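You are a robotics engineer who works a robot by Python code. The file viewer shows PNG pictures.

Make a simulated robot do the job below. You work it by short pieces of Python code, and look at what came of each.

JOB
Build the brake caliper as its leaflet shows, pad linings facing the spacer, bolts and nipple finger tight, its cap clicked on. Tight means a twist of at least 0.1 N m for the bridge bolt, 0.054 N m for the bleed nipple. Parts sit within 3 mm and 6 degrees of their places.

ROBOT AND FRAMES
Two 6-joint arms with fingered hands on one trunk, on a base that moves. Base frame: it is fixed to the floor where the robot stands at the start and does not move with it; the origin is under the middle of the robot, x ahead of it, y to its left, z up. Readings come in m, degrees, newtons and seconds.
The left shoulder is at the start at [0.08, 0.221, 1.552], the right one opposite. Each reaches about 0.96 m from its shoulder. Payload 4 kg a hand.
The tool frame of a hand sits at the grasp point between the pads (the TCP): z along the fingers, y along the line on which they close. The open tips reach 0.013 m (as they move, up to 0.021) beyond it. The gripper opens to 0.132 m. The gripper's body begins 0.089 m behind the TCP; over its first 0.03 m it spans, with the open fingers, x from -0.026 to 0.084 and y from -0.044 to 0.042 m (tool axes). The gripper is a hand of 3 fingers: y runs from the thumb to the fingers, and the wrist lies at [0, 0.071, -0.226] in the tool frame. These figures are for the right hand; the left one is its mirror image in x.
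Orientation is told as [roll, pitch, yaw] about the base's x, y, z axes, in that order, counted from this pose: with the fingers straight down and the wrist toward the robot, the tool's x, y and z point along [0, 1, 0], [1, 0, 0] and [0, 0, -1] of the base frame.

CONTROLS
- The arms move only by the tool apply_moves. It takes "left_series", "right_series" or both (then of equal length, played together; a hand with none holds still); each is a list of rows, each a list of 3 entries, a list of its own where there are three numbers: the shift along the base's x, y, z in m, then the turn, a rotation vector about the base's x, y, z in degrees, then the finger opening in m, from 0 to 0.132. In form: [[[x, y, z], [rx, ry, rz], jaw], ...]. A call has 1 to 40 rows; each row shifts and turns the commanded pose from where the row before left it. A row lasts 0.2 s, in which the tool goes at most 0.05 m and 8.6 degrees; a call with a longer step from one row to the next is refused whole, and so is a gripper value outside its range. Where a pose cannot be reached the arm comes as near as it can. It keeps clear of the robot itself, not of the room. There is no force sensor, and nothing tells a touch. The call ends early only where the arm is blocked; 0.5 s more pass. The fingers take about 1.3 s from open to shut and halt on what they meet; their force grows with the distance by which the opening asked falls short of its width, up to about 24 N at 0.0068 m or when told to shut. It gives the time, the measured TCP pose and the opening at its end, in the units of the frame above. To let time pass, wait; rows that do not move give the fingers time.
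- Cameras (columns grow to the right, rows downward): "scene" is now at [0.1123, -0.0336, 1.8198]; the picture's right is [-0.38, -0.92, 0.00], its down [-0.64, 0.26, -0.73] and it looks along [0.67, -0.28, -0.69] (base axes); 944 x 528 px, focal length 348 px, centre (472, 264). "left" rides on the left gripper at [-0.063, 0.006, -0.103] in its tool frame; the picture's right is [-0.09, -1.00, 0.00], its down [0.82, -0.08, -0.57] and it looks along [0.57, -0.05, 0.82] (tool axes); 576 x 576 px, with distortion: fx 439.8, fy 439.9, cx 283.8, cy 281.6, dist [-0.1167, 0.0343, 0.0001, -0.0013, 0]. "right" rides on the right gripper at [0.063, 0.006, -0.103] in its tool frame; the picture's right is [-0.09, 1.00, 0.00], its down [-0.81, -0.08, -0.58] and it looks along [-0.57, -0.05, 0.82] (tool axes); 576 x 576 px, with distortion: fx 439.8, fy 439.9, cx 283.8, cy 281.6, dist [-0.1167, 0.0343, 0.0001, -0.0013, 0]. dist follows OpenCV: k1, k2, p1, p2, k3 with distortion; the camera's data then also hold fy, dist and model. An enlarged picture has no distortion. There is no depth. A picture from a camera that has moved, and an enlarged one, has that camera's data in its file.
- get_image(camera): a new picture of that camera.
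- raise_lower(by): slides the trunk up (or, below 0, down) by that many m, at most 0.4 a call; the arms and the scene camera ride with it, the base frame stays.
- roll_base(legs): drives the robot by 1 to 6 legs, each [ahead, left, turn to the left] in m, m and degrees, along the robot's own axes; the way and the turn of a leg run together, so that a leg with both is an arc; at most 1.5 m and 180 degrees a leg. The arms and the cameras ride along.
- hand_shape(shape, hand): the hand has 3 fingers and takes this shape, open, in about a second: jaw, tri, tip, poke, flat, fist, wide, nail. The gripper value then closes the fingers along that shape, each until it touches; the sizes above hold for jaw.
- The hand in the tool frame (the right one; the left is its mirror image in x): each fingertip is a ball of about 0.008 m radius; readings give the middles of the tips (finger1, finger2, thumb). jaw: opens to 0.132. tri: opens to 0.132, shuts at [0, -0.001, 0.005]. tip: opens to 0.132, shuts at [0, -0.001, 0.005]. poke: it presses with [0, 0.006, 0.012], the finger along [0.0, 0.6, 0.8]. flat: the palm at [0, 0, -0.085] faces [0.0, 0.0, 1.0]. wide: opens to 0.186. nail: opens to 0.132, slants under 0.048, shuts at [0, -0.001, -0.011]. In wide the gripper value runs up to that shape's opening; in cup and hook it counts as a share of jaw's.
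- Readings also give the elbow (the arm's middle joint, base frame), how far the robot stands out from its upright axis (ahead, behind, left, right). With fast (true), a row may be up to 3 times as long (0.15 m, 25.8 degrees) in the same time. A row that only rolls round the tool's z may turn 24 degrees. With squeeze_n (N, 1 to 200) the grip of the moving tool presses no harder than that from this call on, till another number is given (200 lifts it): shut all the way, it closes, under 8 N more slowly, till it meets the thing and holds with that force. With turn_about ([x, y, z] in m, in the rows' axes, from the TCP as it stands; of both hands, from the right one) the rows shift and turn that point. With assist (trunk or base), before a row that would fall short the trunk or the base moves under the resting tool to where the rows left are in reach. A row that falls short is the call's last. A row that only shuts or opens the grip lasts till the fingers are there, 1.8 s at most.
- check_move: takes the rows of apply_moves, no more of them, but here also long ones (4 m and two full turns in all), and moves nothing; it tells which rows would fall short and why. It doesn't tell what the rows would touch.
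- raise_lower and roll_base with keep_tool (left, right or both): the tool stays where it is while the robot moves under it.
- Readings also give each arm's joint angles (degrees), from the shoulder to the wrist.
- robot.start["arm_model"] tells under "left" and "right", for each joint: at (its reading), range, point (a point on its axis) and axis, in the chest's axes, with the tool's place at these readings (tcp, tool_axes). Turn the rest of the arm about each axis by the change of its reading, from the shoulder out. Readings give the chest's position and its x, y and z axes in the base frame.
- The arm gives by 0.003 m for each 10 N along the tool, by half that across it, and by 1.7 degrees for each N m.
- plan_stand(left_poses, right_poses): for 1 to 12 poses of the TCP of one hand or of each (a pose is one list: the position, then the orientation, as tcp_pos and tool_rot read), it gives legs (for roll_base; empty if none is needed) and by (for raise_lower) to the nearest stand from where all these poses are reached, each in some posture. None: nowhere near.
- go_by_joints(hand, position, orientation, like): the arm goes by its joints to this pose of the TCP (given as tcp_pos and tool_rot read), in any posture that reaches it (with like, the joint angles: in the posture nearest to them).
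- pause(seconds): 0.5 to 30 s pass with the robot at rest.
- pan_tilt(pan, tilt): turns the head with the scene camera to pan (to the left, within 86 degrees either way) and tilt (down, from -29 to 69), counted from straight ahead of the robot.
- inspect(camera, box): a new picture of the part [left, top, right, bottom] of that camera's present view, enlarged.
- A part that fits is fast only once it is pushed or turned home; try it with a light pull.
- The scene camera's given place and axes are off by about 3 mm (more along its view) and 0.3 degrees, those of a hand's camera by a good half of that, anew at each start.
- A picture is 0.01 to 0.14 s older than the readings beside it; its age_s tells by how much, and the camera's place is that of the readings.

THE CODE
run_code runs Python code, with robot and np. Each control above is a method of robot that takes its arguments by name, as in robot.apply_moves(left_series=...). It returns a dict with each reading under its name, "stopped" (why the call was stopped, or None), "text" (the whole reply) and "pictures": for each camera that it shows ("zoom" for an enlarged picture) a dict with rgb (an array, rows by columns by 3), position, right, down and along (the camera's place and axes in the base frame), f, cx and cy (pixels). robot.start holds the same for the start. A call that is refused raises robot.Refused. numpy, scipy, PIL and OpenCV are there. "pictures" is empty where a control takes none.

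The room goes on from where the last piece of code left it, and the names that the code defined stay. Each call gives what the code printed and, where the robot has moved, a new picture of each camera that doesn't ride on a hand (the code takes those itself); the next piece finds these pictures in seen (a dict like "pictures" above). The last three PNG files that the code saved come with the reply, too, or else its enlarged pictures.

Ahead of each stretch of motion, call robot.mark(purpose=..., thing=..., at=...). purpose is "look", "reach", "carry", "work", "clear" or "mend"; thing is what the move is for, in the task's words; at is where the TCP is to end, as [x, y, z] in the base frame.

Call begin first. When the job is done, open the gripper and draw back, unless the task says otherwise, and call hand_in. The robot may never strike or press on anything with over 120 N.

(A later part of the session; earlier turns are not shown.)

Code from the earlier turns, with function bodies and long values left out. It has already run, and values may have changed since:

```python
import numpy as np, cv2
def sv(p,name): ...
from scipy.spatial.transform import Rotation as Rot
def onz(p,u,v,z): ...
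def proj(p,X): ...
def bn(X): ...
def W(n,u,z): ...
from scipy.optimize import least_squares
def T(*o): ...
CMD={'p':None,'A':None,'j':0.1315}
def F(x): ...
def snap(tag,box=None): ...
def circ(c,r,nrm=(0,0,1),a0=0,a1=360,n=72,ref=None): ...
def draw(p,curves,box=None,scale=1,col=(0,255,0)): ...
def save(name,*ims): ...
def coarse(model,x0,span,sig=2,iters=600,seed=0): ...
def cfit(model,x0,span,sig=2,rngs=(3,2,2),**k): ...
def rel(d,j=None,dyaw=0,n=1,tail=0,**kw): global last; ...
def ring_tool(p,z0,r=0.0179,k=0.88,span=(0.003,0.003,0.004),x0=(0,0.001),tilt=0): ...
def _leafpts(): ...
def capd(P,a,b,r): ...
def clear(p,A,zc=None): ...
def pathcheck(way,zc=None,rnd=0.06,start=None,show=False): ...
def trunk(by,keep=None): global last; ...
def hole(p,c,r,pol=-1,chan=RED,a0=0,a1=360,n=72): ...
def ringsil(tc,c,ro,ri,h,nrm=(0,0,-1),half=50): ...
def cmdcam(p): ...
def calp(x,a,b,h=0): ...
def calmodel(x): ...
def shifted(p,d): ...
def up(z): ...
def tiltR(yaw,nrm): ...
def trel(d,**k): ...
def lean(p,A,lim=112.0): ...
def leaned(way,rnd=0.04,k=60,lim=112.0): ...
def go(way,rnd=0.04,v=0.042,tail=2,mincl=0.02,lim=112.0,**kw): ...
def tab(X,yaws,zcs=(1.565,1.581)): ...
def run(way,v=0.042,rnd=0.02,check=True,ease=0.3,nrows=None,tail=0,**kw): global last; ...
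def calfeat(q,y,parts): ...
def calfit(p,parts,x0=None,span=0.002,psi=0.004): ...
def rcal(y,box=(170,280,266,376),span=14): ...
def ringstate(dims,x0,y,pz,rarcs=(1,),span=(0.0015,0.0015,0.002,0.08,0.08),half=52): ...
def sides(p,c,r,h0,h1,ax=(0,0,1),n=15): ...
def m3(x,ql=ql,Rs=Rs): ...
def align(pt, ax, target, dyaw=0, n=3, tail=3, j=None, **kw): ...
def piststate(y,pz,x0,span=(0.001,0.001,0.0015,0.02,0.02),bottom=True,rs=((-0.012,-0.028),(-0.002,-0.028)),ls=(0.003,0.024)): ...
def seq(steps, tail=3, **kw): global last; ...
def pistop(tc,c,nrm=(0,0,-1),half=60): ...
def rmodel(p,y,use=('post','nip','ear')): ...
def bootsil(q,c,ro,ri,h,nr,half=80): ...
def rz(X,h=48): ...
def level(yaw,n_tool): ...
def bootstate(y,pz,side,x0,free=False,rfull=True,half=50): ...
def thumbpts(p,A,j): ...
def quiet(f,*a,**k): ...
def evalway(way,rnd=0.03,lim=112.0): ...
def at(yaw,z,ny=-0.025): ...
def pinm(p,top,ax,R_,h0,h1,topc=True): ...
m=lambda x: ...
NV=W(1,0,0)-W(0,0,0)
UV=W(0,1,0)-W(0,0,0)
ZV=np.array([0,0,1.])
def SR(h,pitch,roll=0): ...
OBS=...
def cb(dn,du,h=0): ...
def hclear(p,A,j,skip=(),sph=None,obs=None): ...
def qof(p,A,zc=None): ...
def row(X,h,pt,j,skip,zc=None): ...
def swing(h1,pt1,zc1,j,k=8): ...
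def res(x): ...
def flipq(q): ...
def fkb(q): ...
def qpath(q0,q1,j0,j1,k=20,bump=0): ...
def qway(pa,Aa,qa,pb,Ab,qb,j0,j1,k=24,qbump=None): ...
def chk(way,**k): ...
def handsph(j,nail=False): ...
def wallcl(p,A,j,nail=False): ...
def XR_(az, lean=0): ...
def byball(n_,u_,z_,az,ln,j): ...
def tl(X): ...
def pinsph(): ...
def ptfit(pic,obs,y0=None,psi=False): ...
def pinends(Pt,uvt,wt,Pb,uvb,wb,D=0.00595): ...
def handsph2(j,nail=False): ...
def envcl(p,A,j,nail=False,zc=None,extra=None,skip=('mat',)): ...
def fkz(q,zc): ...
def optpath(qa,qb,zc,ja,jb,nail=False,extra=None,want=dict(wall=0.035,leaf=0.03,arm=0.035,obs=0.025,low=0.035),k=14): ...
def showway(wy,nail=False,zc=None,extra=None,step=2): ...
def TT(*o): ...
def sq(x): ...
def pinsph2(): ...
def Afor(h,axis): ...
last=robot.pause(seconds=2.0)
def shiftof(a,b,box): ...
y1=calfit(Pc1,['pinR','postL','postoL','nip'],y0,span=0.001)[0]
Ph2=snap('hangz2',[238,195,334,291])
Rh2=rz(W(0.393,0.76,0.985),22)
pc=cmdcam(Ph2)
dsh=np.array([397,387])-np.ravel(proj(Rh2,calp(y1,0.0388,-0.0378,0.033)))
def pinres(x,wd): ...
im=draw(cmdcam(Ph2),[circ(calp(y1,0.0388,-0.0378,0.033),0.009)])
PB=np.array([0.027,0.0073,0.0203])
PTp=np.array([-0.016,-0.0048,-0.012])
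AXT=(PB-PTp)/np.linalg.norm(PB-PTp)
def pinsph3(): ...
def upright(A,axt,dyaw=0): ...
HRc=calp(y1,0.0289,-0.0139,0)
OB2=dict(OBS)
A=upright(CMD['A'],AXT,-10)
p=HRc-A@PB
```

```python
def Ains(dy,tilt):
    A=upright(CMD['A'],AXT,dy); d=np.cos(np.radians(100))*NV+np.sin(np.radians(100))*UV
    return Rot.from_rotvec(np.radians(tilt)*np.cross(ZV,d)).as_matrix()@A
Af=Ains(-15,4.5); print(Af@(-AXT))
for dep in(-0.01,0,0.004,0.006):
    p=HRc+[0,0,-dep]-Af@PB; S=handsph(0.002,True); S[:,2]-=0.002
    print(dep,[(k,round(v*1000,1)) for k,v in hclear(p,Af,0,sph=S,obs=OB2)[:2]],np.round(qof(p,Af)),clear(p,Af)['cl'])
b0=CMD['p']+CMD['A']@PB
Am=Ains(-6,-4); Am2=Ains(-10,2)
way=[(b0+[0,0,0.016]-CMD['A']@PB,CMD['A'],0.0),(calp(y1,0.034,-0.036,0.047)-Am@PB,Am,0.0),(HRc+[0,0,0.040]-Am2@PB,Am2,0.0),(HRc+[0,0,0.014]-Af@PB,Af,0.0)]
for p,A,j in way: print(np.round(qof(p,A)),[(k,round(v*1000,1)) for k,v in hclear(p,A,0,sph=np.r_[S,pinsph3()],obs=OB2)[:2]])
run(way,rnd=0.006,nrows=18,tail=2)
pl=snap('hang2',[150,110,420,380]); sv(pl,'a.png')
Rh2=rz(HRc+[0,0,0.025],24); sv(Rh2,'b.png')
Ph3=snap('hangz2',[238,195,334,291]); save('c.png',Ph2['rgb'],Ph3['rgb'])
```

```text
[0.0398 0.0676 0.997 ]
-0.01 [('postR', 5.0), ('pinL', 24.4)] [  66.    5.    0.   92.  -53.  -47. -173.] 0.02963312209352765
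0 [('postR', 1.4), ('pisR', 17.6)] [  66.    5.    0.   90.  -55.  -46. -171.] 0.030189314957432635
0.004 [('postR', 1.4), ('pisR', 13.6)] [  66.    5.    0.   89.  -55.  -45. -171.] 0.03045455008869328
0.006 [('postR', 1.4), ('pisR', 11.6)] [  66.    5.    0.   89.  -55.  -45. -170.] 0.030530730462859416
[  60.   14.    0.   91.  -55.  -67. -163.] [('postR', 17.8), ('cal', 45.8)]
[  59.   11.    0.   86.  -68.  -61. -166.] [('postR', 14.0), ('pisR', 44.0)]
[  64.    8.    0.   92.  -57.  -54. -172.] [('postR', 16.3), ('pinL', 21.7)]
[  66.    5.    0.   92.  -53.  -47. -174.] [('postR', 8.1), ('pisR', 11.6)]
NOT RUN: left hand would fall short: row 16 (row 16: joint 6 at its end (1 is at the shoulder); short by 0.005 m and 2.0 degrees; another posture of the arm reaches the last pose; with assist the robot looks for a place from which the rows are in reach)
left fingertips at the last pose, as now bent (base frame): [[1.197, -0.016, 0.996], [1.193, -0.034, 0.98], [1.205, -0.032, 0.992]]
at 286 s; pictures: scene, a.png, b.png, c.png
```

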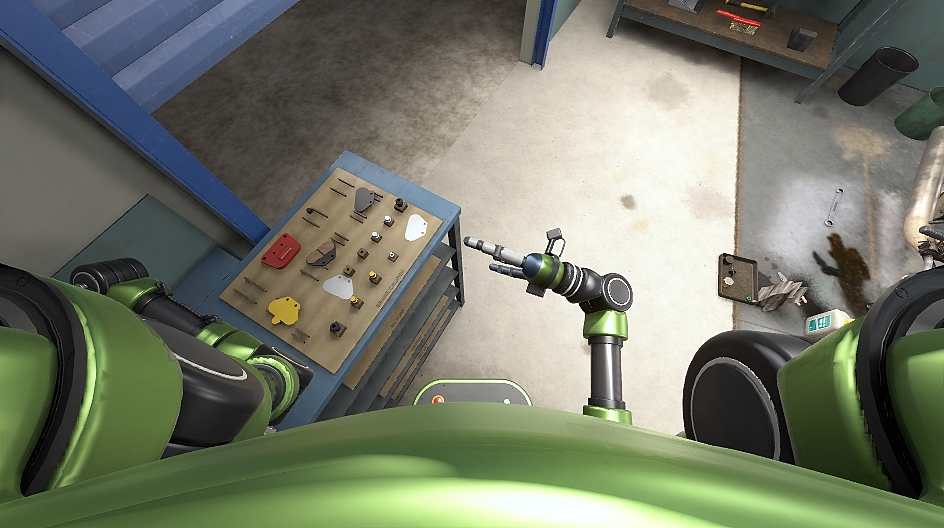

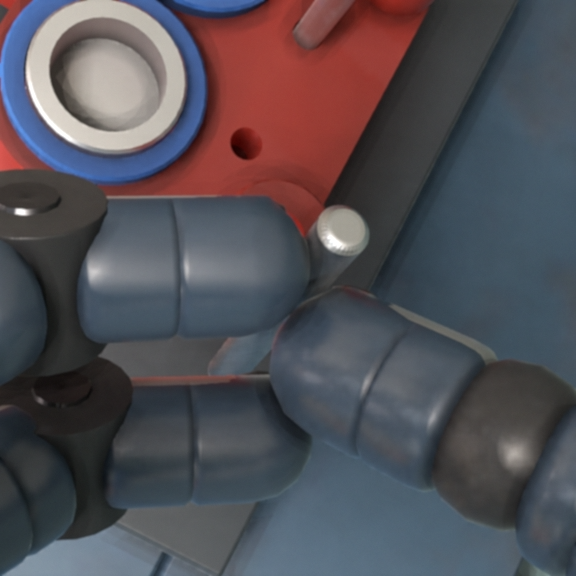

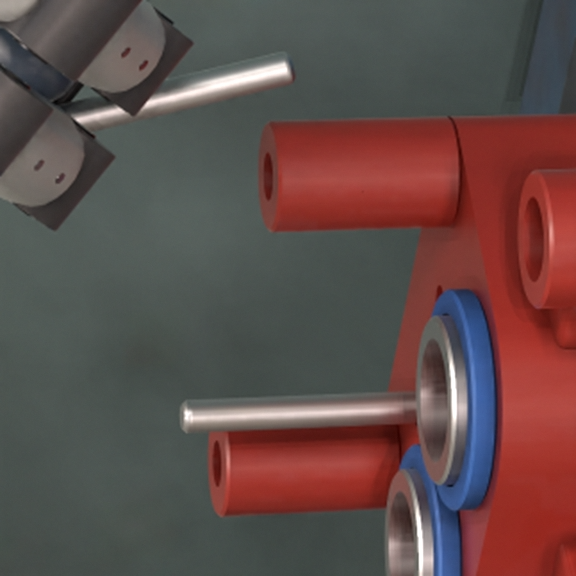

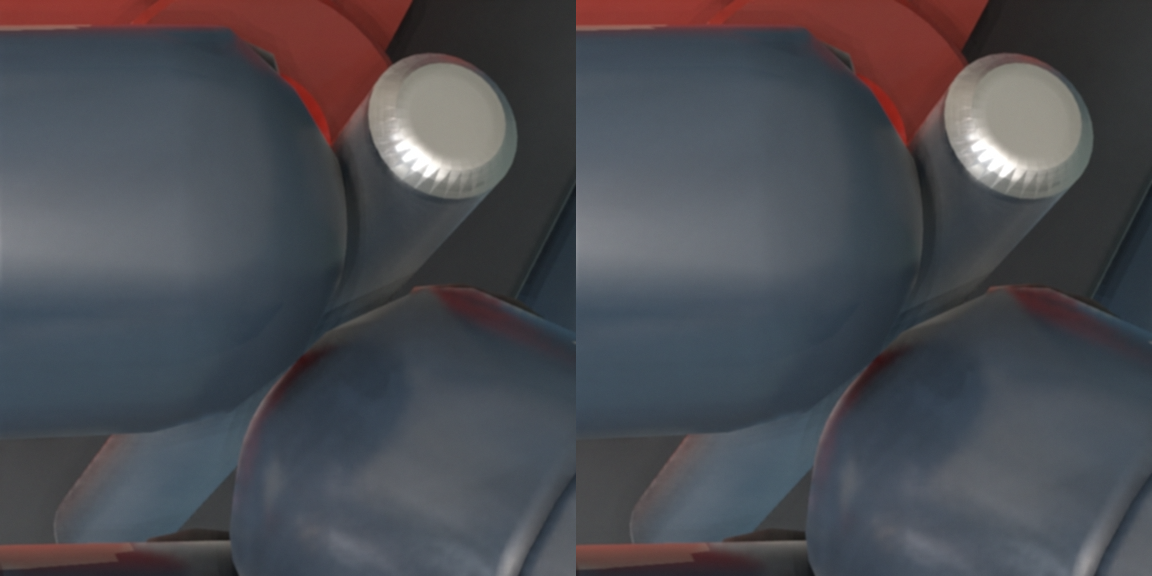

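```python
def Ains(dy,tilt,taz=100):
    A=upright(CMD['A'],AXT,dy); d=np.cos(np.radians(taz))*NV+np.sin(np.radians(taz))*UV
    return Rot.from_rotvec(np.radians(tilt)*np.cross(ZV,d)).as_matrix()@A
res=[]
for dy in range(-24,1,2):
  for taz in(100,130,160,190):
    A=Ains(dy,4.5,taz); p=HRc+[0,0,-0.005]-A@PB; q=qof(p+[0,0,0.018],A)
    if q[6]>-169.5 and q[6]<0: res.append((round(hclear(p,A,0,sph=S,obs=OB2)[0][1]*1000,1),dy,taz,round(q[6]),round(clear(p,A)['cl'],3)))
print(sorted(res)[::-1][:6])
_,dyb,tazb,_,_=sorted(res)[-1]
Af=Ains(dyb,4.5,tazb); Am=Ains(-4,-3,100); Am2=Ains(dyb+5,3,tazb)
way=[(b0+[0,0,0.016]-CMD['A']@PB,CMD['A'],0.0),(calp(y1,0.034,-0.036,0.047)-Am@PB,Am,0.0),(HRc+[0,0,0.040]-Am2@PB,Am2,0.0),(HRc+[0,0,0.014]-Af@PB,Af,0.0)]
for p,A,j in way: print(np.round(qof(p,A)),[(k,round(v*1000,1)) for k,v in hclear(p,A,0,sph=np.r_[S,pinsph3()],obs=OB2)[:2]])
run(way,rnd=0.006,nrows=18,tail=2)
pl=snap('hang2',[150,110,420,380]); sv(pl,'a.png')
Rh2=rz(HRc+[0,0,0.025],24); sv(Rh2,'b.png')
Ph3=snap('hangz2',[238,195,334,291]); save('c.png',Ph2['rgb'],Ph3['rgb'])
```

```text
[(1.9, -14, 130, -169, np.float64(0.034)), (1.7, -14, 160, -165, np.float64(0.037)), (1.6, -16, 160, -167, np.float64(0.035)), (1.5, -12, 160, -164, np.float64(0.039)), (1.5, -18, 160, -169, np.float64(0.033)), (1.2, -12, 130, -167, np.float64(0.036))]
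[  60.   14.    0.   91.  -55.  -67. -163.] [('postR', 17.8), ('cal', 45.8)]
[  59.   12.    0.   85.  -68.  -62. -165.] [('postR', 14.0), ('pisR', 44.0)]
[  64.    8.    0.   92.  -58.  -54. -170.] [('postR', 16.3), ('pinL', 21.7)]
[  65.    5.    0.   92.  -57.  -47. -169.] [('postR', 7.9), ('pisR', 11.5)]
t 289.8 stopped None | tcp [0.3801 0.8033 0.9807] rot [-49.5, 15.2, 147.1] open 0.0 tips [[-0.0115, 0.0063, -0.0093], [0.0126, 0.0022, -0.0128], [-0.0002, -0.0069, -0.012]] q [65.8, 5.0, 0.0, 91.9, -56.6, -46.4, -169.7] chest z 1.4723 {}
   err mm (n,u,z) [ 0.1 -1.4 -1. ] rows 20
at 290 s; pictures: scene, a.png, b.png, c.png
```

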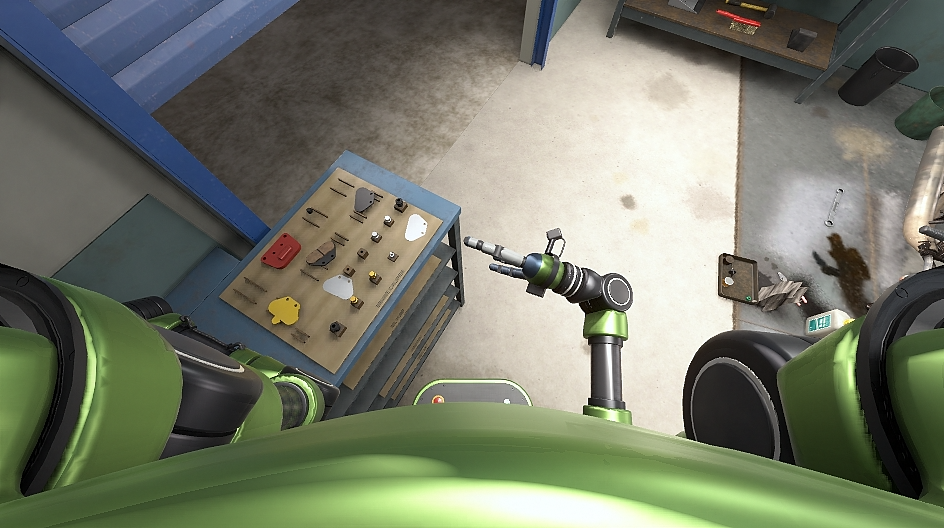

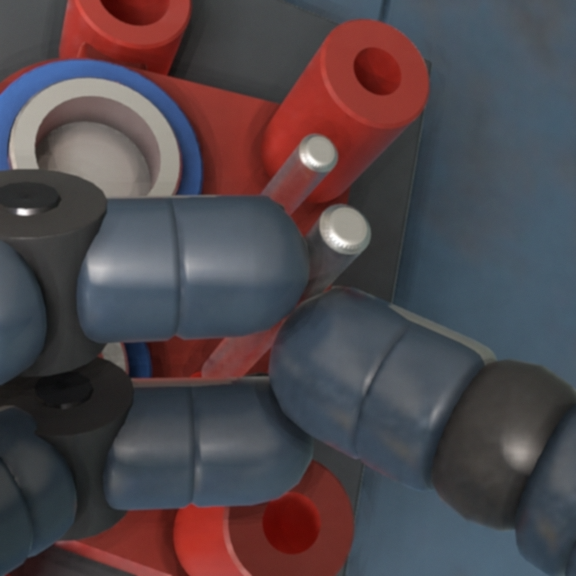

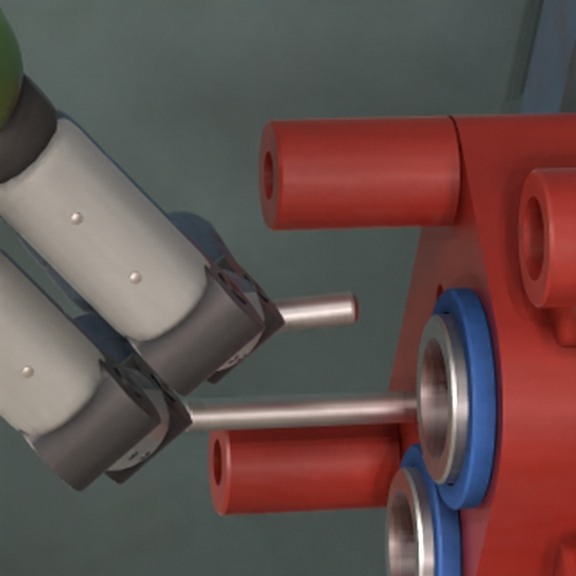

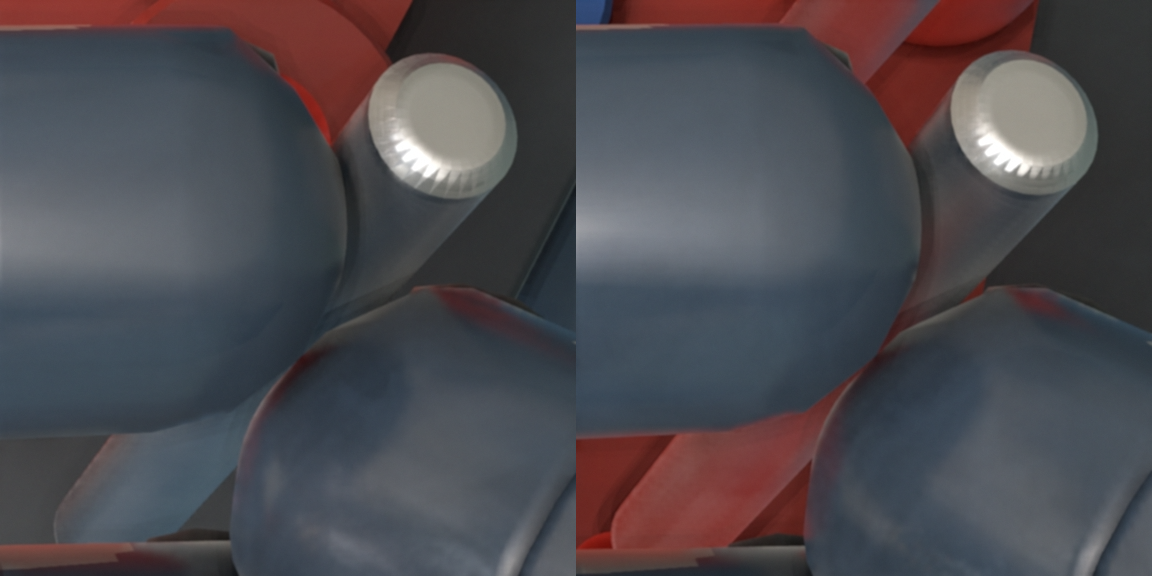

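```python
def state(pl,Ph,uvb,Rh,uvr,obs,holeR):
    y=ptfit(pl,obs,y1); H=calp(y,0.0289,-0.0139,0)
    dsh=np.array(holeR)-np.ravel(proj(Rh,H))
    b,e=T((cmdcam(Ph),*uvb),(Rh,uvr[0]-dsh[0],uvr[1]-dsh[1])); B=W(*b)
    print('dsh',dsh.round(1),'end-hole mm',((b-bn(H))*1000).round(1),e,'tool',tl(B).round(4),'post chk',(np.ravel(proj(Rh,calp(y,0.0388,-0.0378,0.033)))+dsh).round(1))
    return y,H,B
y2,H,B=state(pl,Ph3,(88,533),Rh2,(352,307),[((0.0388,0.0378,0.033),(378,71)),((0.0388,-0.0378,0.033),(291,523)),((0,0.0204,0.0067),(96,152))],(439,291))
y3=calfit(pl,['postL','postoL','postR'],y2,span=0.001)[0]; print(y3.round(4))
```

```text
ptfit [ 0.3533  0.8163  0.9335 -0.0058] [-1.4 -1.4  0.2  0.5  1.2  0.9]
dsh [2.4 0.6] end-hole mm [-1.9  0.1 16.2] [1. 1.] tool [0.0249 0.0085 0.0183] post chk [267.4 163.2]
  fit med px 0.46, inliers 72/135
[ 0.353   0.816   0.9339 -0.0126]
at 290 s; pictures: none, as the robot has not moved
```

```python
Rh3=rz(HRc+[0,0,0.01],12); sv(Rh3,'b.png')
for k,uv in(((0.0388,-0.0378,0.033),(267,175)),((0.0388,0.0378,0.033),(217,464)),((0,-0.0204,0.0067),(436,388)),((-0.002,-0.0616,-0.0041),(533,239))): print(np.array(uv)-np.ravel(proj(Rh2,calp(y2,*k))))
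def state2(y,Ph,uvb,Rh,uvr,postR):
    H=calp(y,0.0289,-0.0139,0); dsh=np.array(postR)-np.ravel(proj(Rh,calp(y,0.0388,-0.0378,0.033)))
    b,e=T((cmdcam(Ph),*uvb),(Rh,uvr[0]-dsh[0],uvr[1]-dsh[1])); B=W(*b)
    print('dsh',dsh.round(1),'end-hole mm',((b-bn(H))*1000).round(1),e,'tool',tl(B).round(4),'hole px',(np.ravel(proj(Rh,H))+dsh).round(1)); return H,B
H,B=state2(y2,Ph3,(88,533),Rh2,(352,307),(267,175))
```

```text
[ 1.9249 12.369 ]
[ 2.7489 14.1127]
[4.3693 3.8053]
[ 3.0834 12.3682]
dsh [ 1.9 12.4] end-hole mm [-1.1 -0.7 16.1] [0.1 0.1] tool [0.0257 0.0079 0.0178] hole px [438.6 302.8]
at 290 s; pictures: b.png
```

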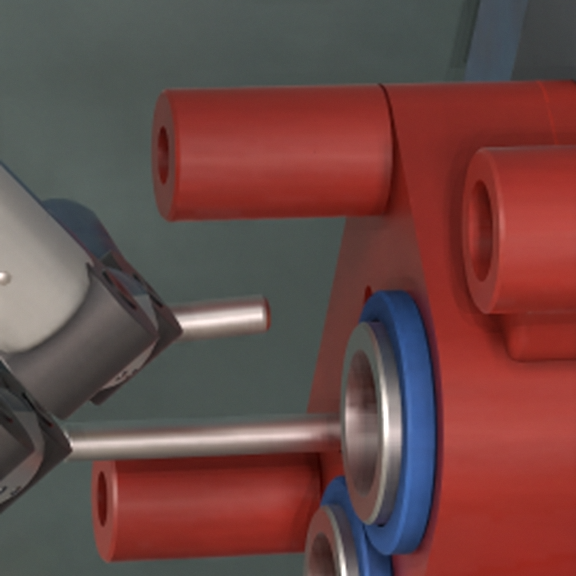

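```python
rel([0.0011,0.0007,-0.0125],n=4,tail=2)
pl=snap('hang3',[150,110,420,380]); sv(pl,'a.png')
Rh2=rz(HRc+[0,0,0.025],24); sv(Rh2,'b.png')
Ph3=snap('hangz3',[228,205,324,301]); sv(Ph3,'c.png')
```

```text
t 291.0 stopped None | tcp [0.3809 0.8056 0.9685] rot [-49.5, 15.2, 147.1] open 0.0 tips [[-0.0115, 0.0063, -0.0093], [0.0126, 0.0022, -0.0128], [-0.0002, -0.0069, -0.012]] q [66.1, 5.2, 0.0, 89.7, -58.3, -45.1, -167.3] chest z 1.4723 {}
   err mm [-0.2  0.2 -0.7]
at 291 s; pictures: scene, a.png, b.png, c.png
```

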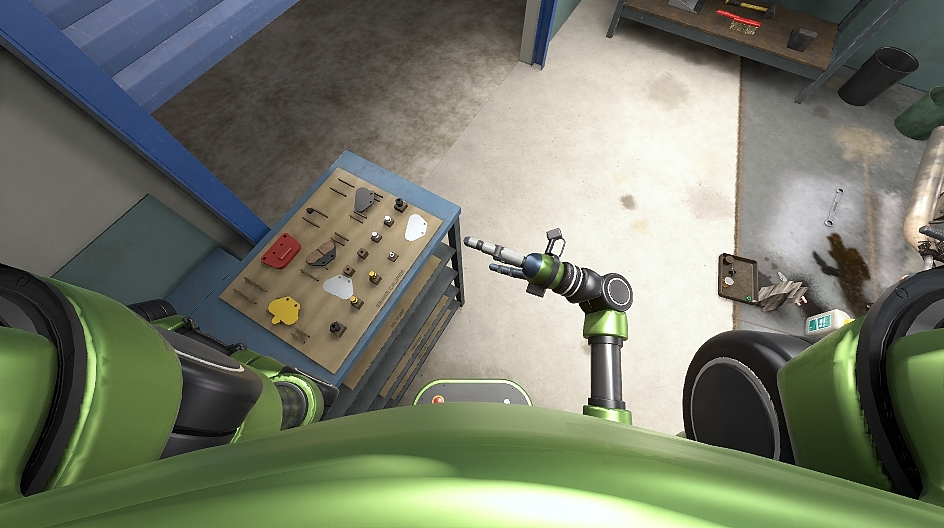

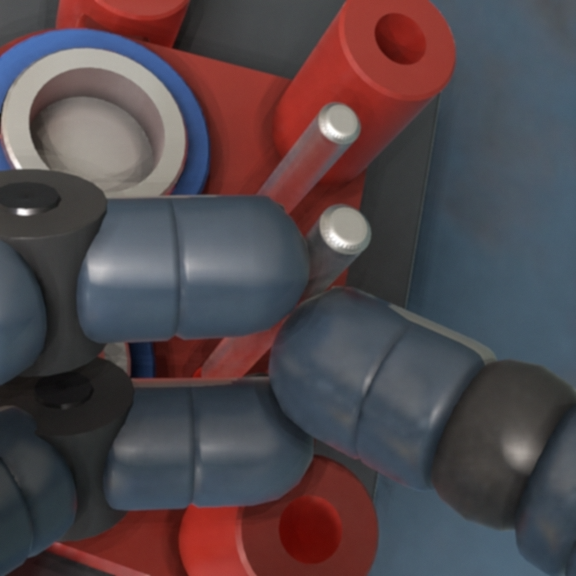

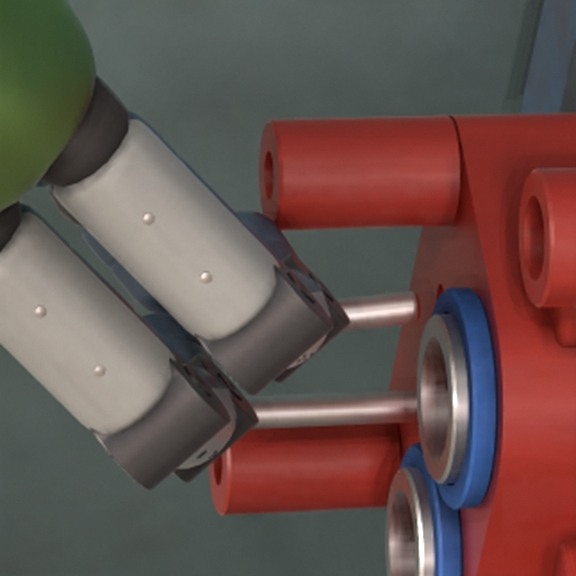

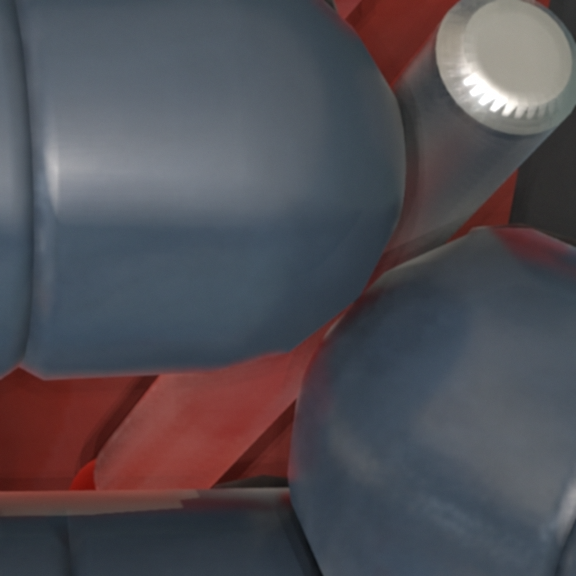

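```python
y2=ptfit(pl,[((0.0388,0.0378,0.033),(400,38)),((0.0388,-0.0378,0.033),(310,529)),((0,0.0204,0.0067),(94,126))],y1)
H,B=state2(y2,Ph3,(148,473),Rh2,(414,305),(267,175))
im=draw(cmdcam(Ph3),[circ(H,0.0033),circ(B,0.003)]); save('a.png',im); print(np.ravel(proj(cmdcam(Ph3),H)))
```

```text
ptfit [ 0.3529  0.8153  0.933  -0.0058] [-0.6 -2.1 -1.   0.5  1.9  1.6]
dsh [-1.6 14.7] end-hole mm [0.5 1.1 4.3] [0.2 0.2] tool [0.0255 0.0077 0.0179] hole px [438.6 302.9]
[119.1275 507.7376]
at 291 s; pictures: a.png
```

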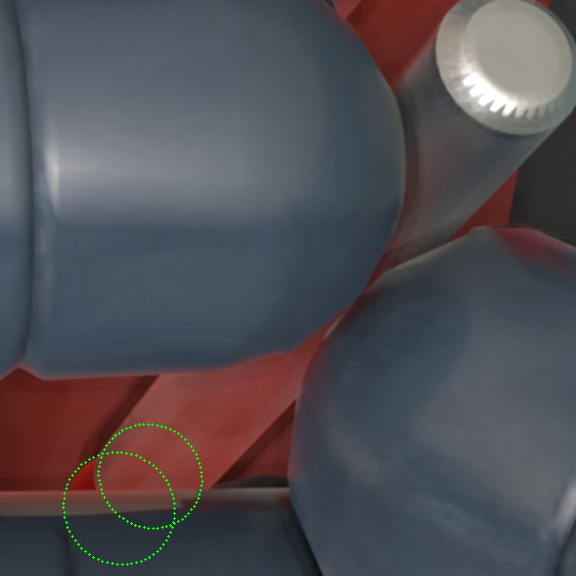

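```python
A=CMD['A'].copy(); pa_=CMD['p']-0.0002*NV-0.0008*UV+[0,0,-0.0025]; axd=A@AXT
run([(pa_,A,0.0),(pa_+[0,0,-0.0018]+0.0042*axd,A,0.0)],rnd=0.001,nrows=6,tail=2)
pl=snap('hang4',[150,110,420,380]); sv(pl,'a.png')
Rh2=rz(HRc+[0,0,0.025],24); sv(Rh2,'b.png')
Ph4=snap('hangz4',[228,205,324,301]); save('c.png',Ph3['rgb'],Ph4['rgb'])
```

```text
t 292.7 stopped None | tcp [0.3791 0.8058 0.9622] rot [-49.5, 15.1, 146.9] open 0.0 tips [[-0.0122, 0.0058, -0.0111], [0.0117, 0.0043, -0.0125], [0.0003, -0.0075, -0.0118]] q [65.9, 5.2, 0.0, 88.5, -59.4, -44.5, -165.9] chest z 1.4719 {}
   err mm (n,u,z) [-2.   1.4  1.5] rows 8
at 293 s; pictures: scene, a.png, b.png, c.png
```

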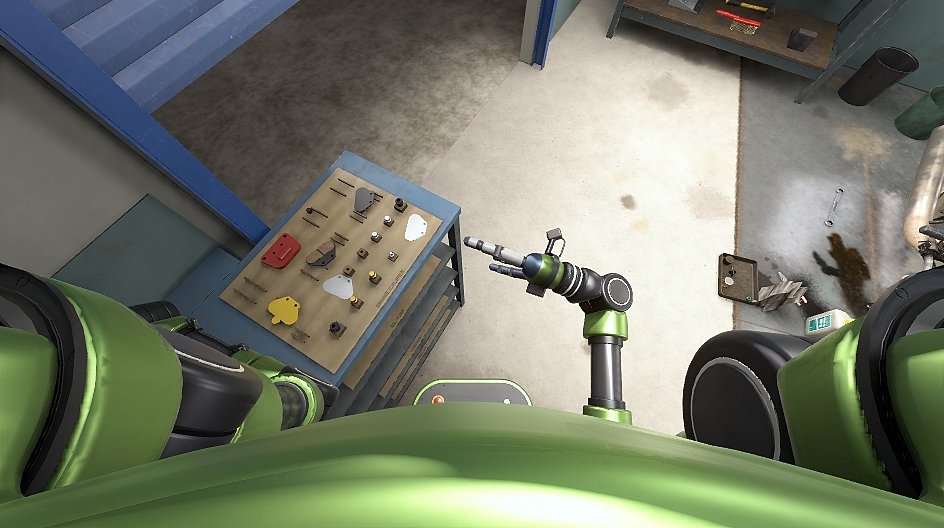

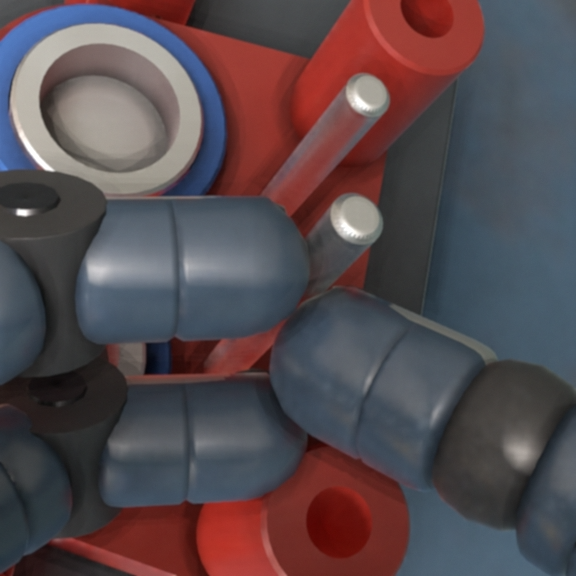

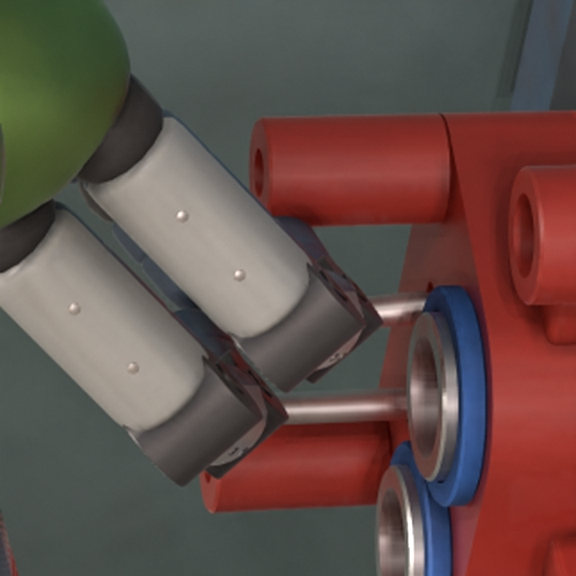

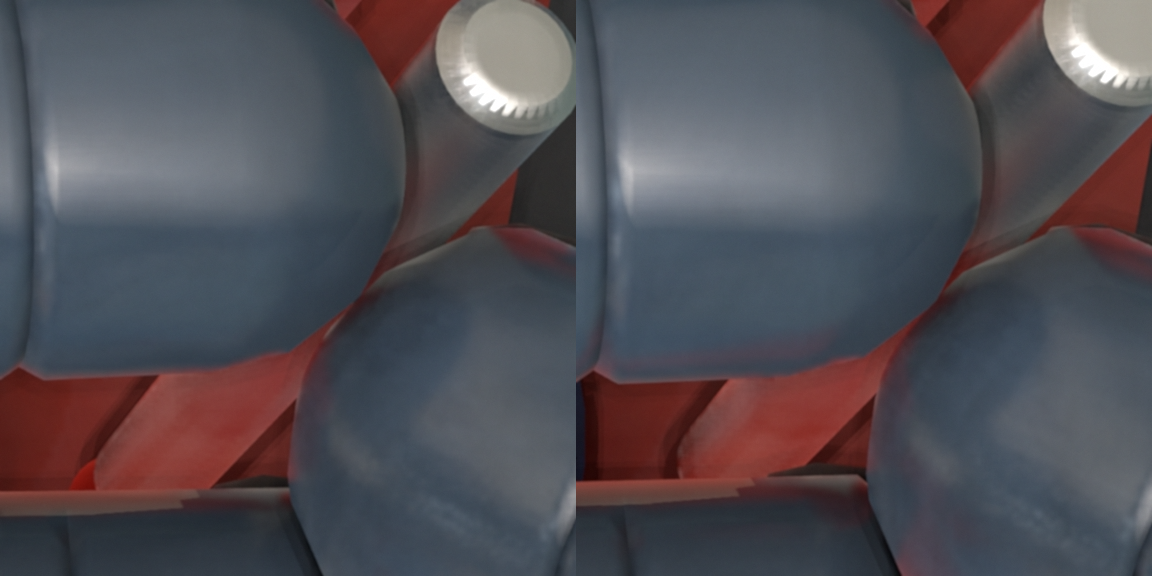

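```python
y2=ptfit(pl,[((0.0388,0.0378,0.033),(427,11)),((0.0388,-0.0378,0.033),(339,522)),((0,0.0204,0.0067),(107,110))],y1)
H=calp(y2,0.0289,-0.0139,0); pc=cmdcam(Ph4)
B=onz(pc,154,465,H[2]+0.001); print((bn(B)-bn(H))*1000,np.ravel(proj(pc,H)))
im=draw(pc,[circ(H,0.0033),circ(B,0.003)]); save('a.png',im)
Rh3=rz(HRc+[0,0,0.004],8); sv(Rh3,'b.png')
for nm,uv,w in(('pin2',(357,217),None),('pinL',(368,93),None)):
    o=cmdcam(pl); print(nm,[np.round((bn(onz(o,*uv,H[2]+h_))-bn(H))*1000,1) for h_ in(0.044,0.05,0.056)])
```

```text
ptfit [ 0.3541  0.8151  0.9309 -0.0058] [-1.  -0.  -1.2  1.3  2.6 -1.6]
[-1.3476  0.2852  1.    ] [171.1527 480.0695]
pin2 [array([ 1.4, 10.4, 44. ]), array([-0.7,  7.2, 50. ]), array([-2.7,  4. , 56. ])]
pinL [array([ 0. , 27.2, 44. ]), array([-2. , 22.9, 50. ]), array([-4. , 18.6, 56. ])]
at 293 s; pictures: a.png, b.png
```

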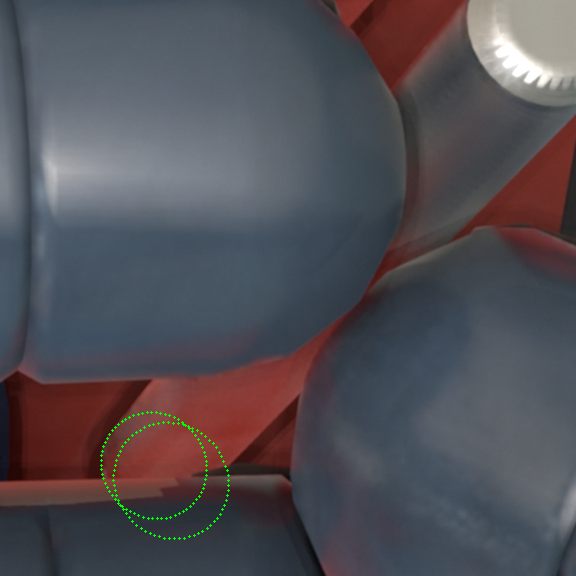

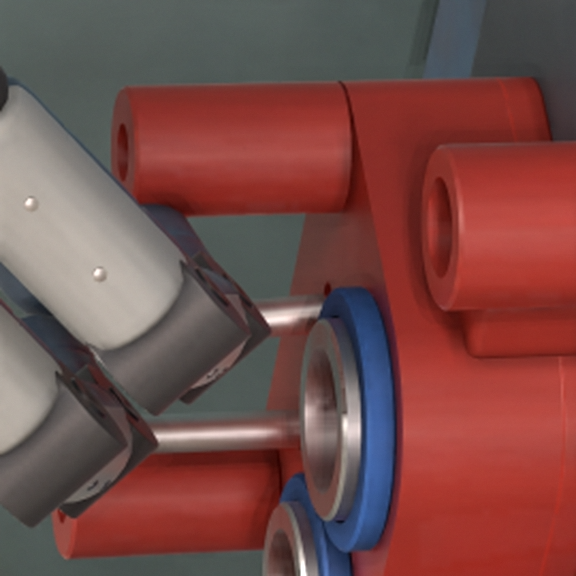

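```python
def rotabout(p,A,c,rv):
    R_=Rot.from_rotvec(np.radians(rv)).as_matrix(); return c+R_@(p-c),R_@A
p,A=CMD['p'].copy(),CMD['A'].copy()
G=p+A@(PB-0.047*AXT); p,A=rotabout(p,A,G,-3*ZV)
LB=p+A@np.array([0.012,0.004,-0.0145]); d=np.cos(np.radians(168))*NV+np.sin(np.radians(168))*UV
p,A=rotabout(p,A,LB,1.4*np.cross(ZV,d)); p=p+[0,0,0.003]
print(np.round(qof(p,A)))
run([(p,A,0.0)],nrows=3,tail=2)
pl=snap('hang5',[150,100,430,380]); sv(pl,'a.png')
Rh2=rz(HRc+[0,0,0.025],24); sv(Rh2,'b.png')
Ph5=snap('hangz5',[228,205,324,301]); save('c.png',Ph4['rgb'],Ph5['rgb'])
```

```text
[  66.    4.    0.   90.  -58.  -41. -167.]
t 293.8 stopped None | tcp [0.3796 0.8049 0.9633] rot [-48.9, 16.2, 144.2] open 0.0 tips [[-0.0122, 0.0058, -0.0111], [0.0117, 0.0043, -0.0125], [0.0003, -0.0075, -0.0118]] q [66.9, 3.4, 0.0, 90.9, -56.7, -41.0, -168.3] chest z 1.4718 {}
   err mm (n,u,z) [-1.4  0.6 -0.4] rows 5
at 294 s; pictures: scene, a.png, b.png, c.png
```

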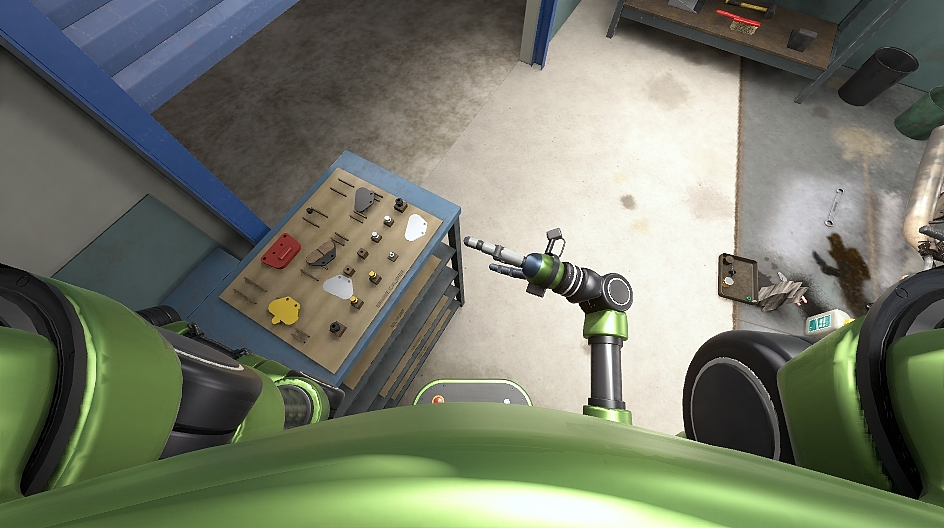

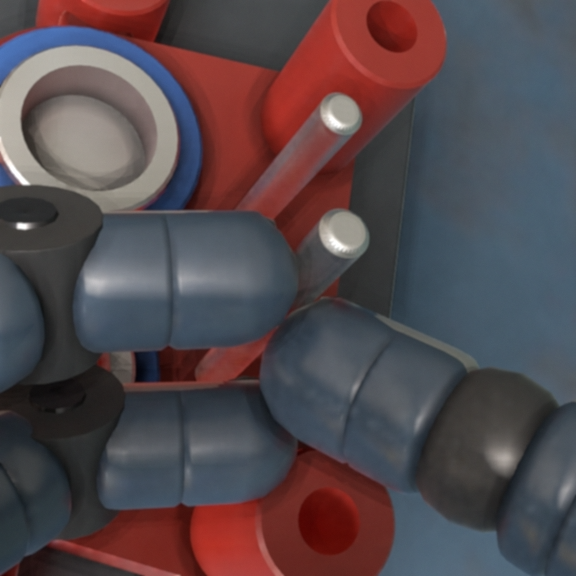

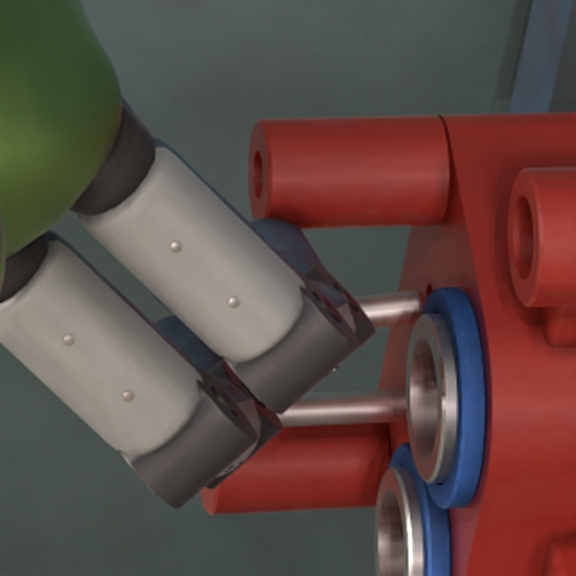

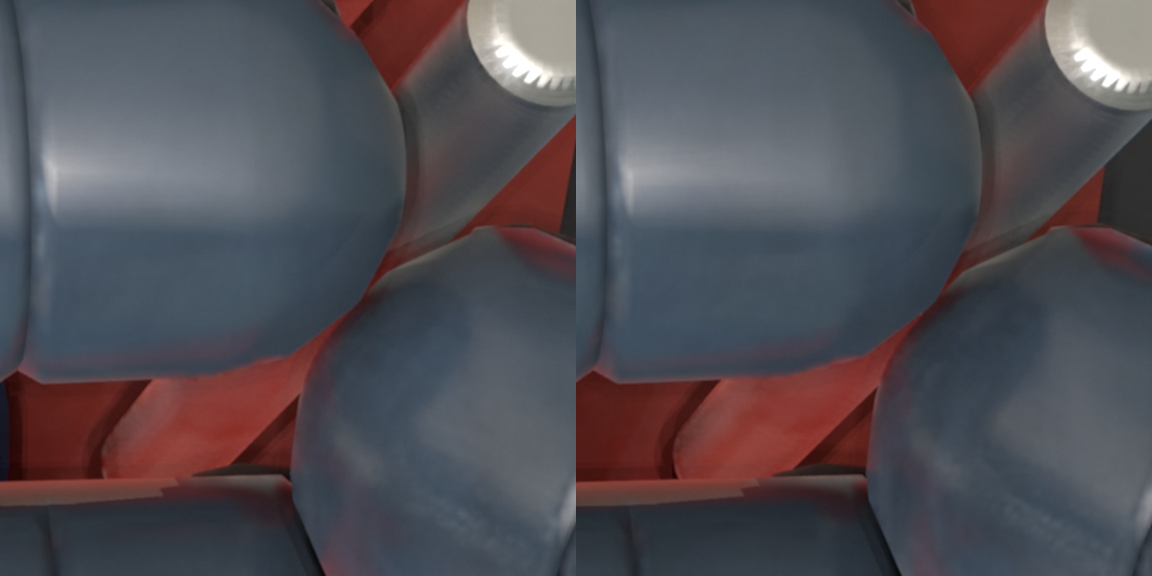

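```python
y2=ptfit(pl,[((0.0388,0.0378,0.033),(391,25)),((0.0388,-0.0378,0.033),(329,521)),((0,0.0204,0.0067),(86,121))],y1)
H,B=state2(y2,Ph5,(151,464),Rh2,(417,303),(258,173))
im=draw(cmdcam(Ph5),[circ(H,0.0033),circ(B,0.003)]); save('a.png',im); print(np.ravel(proj(cmdcam(Ph5),H)))
```

```text
ptfit [ 0.3528  0.8146  0.933  -0.0058] [ 0.5 -3.1 -1.6  0.   1.6  3.2]
dsh [-1.4 18.6] end-hole mm [-0.7 -0.4  2.6] [0.1 0.1] tool [0.0229 0.0084 0.0146] hole px [429.9 300.8]
[148.2334 466.8047]
at 294 s; pictures: a.png
```

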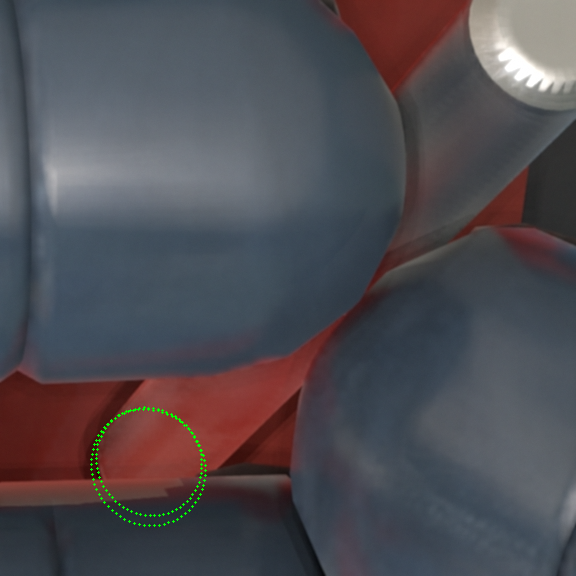

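```python
p,A=CMD['p'].copy(),CMD['A'].copy()
LB=p+A@np.array([0.012,0.004,-0.0145]); d=np.cos(np.radians(200))*NV+np.sin(np.radians(200))*UV
p,A=rotabout(p,A,LB,1.8*np.cross(ZV,d)); print(np.round(qof(p,A)))
run([(p+[0,0,-0.001],A,0.0),(p+[0,0,-0.0065],A,0.0)],rnd=0.001,nrows=6,tail=2)
pl=snap('hang6',[150,100,430,380]); sv(pl,'a.png')
Rh2=rz(HRc+[0,0,0.025],24); sv(Rh2,'b.png')
Ph6=snap('hangz6',[228,205,324,301]); save('c.png',Ph5['rgb'],Ph6['rgb'])
```

```text
[  66.    3.    0.   90.  -61.  -40. -164.]
t 295.5 stopped None | tcp [0.3797 0.805  0.9584] rot [-49.4, 18.2, 143.9] open 0.0 tips [[-0.0122, 0.0058, -0.0111], [0.0112, 0.0034, -0.0118], [0.0003, -0.0075, -0.0118]] q [66.7, 2.9, 0.0, 89.7, -60.9, -39.2, -163.4] chest z 1.4719 {}
   err mm (n,u,z) [-1.3  0.6  1. ] rows 8
at 296 s; pictures: scene, a.png, b.png, c.png
```

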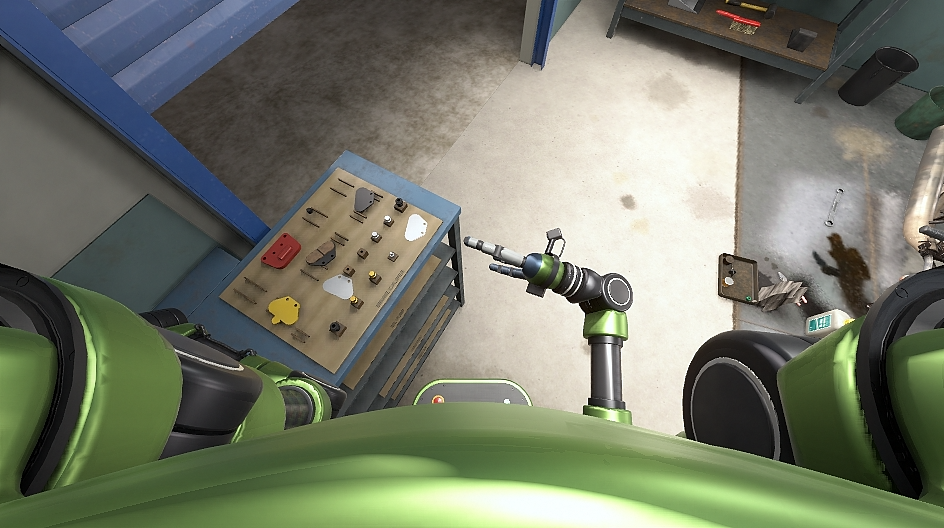

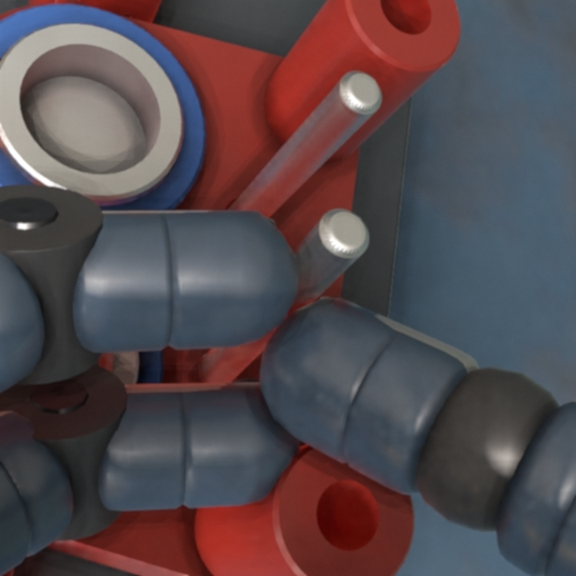

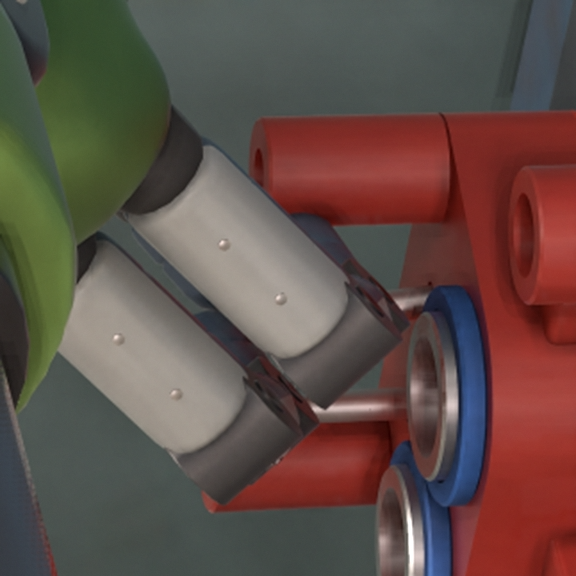

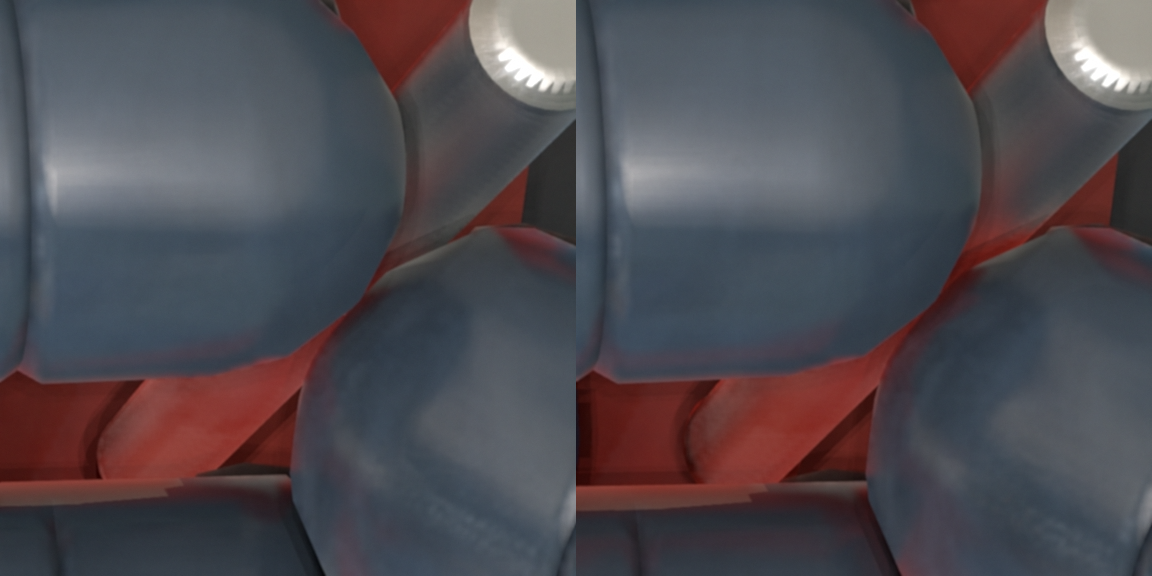

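```python
y2=ptfit(pl,[((0.0388,0.0378,0.033),(406,8)),((0.0388,-0.0378,0.033),(347,515)),((0,0.0204,0.0067),(88,113))],y1)
H=calp(y2,0.0289,-0.0139,0); o=cmdcam(pl)
for nm,uv in(('pin2',(345,231)),('pinL',(362,90))): print(nm,[np.round((bn(onz(o,*uv,H[2]+h_))-bn(H))*1000,1) for h_ in(0.044,0.050,0.052,0.054)])
for nm,(a,b,r_,h_) in {'postR':(0.0388,-0.0378,0.0095,0.033),'pisR':(0,-0.0204,0.0145,0.0067),'bootR':(0,-0.0204,0.0193,0.004),'pisL':(0,0.0204,0.0145,0.0067),'cal':(0,0,0.07,0),'pinL':(0.0289,0.0139,0.003,0.044)}.items():
    c_=bn(calp(y2,a,b,h_));OB2[nm]=(c_[0],c_[1],r_,c_[2])
for dz in(0,-0.002): 
  for j in(0.0,0.008):
    S=handsph(j,True); S[:,2]-=0.002; print(dz,j,[(k,round(v*1000,1)) for k,v in hclear(CMD['p']+[0,0,dz],CMD['A'],0,sph=S,obs=OB2)[:4]])
for t in last['left_fingertips']: print((bn(CMD['p']+CMD['A']@(np.array(t)-[0,0,0.002]))-bn(H))*1000)
```

```text
ptfit [ 0.3539  0.8151  0.931  -0.0058] [-1.2  1.2 -1.1  1.7  2.5 -3.3]
pin2 [array([ 0.1,  8. , 44. ]), array([-2.6,  4.8, 50. ]), array([-3.5,  3.7, 52. ]), array([-4.4,  2.7, 54. ])]
pinL [array([ 0. , 27.5, 44. ]), array([-2.6, 23. , 50. ]), array([-3.5, 21.5, 52. ]), array([-4.4, 20. , 54. ])]
0 0.0 [('postR', 1.4), ('pisR', 7.9), ('bootR', 10.1), ('cal', 14.1)]
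0 0.008 [('postR', 2.2), ('pisR', 6.6), ('bootR', 8.9), ('cal', 12.9)]
-0.002 0.0 [('postR', 0.2), ('pisR', 5.9), ('bootR', 8.1), ('cal', 12.1)]
-0.002 0.008 [('postR', 1.2), ('pisR', 4.6), ('bootR', 6.9), ('cal', 10.9)]
[-12.4939   0.4311  41.5241]
[ -3.5837 -14.7043  25.8593]
[ 3.6005 -6.996  37.112 ]
at 296 s; pictures: none, as the robot has not moved
```

```python
rel([0,0,-0.002],n=1,tail=1)
robot.mark(purpose='clear',thing='pad pin',at=CMD['p'].round(4).tolist())
rel([0,0,0],j=0.009,n=1,tail=2)
pl=snap('hang7',[150,100,430,380]); sv(pl,'a.png')
Rh2=rz(HRc+[0,0,0.025],24); sv(Rh2,'b.png')
```

```text
t 296.1 stopped None | tcp [0.3804 0.8046 0.9569] rot [-49.4, 18.2, 143.9] open 0.0 tips [[-0.0122, 0.0058, -0.0111], [0.0116, 0.0028, -0.0136], [0.0003, -0.0075, -0.0118]] q [66.8, 2.9, 0.0, 89.3, -61.2, -38.9, -163.0] chest z 1.4719 {}
   err mm [-0.7  0.3  1.5]
t 297.7 stopped None | tcp [0.3804 0.805  0.9554] rot [-49.4, 18.1, 144.0] open 0.0094 tips [[-0.0119, 0.0135, -0.01], [0.0123, 0.0113, -0.0109], [0.0001, -0.0143, -0.0116]] q [66.7, 3.0, 0.0, 89.1, -61.4, -39.1, -162.8] chest z 1.4718 {}
   err mm [-0.7  0.7 -0. ]
at 298 s; pictures: scene, a.png, b.png
```

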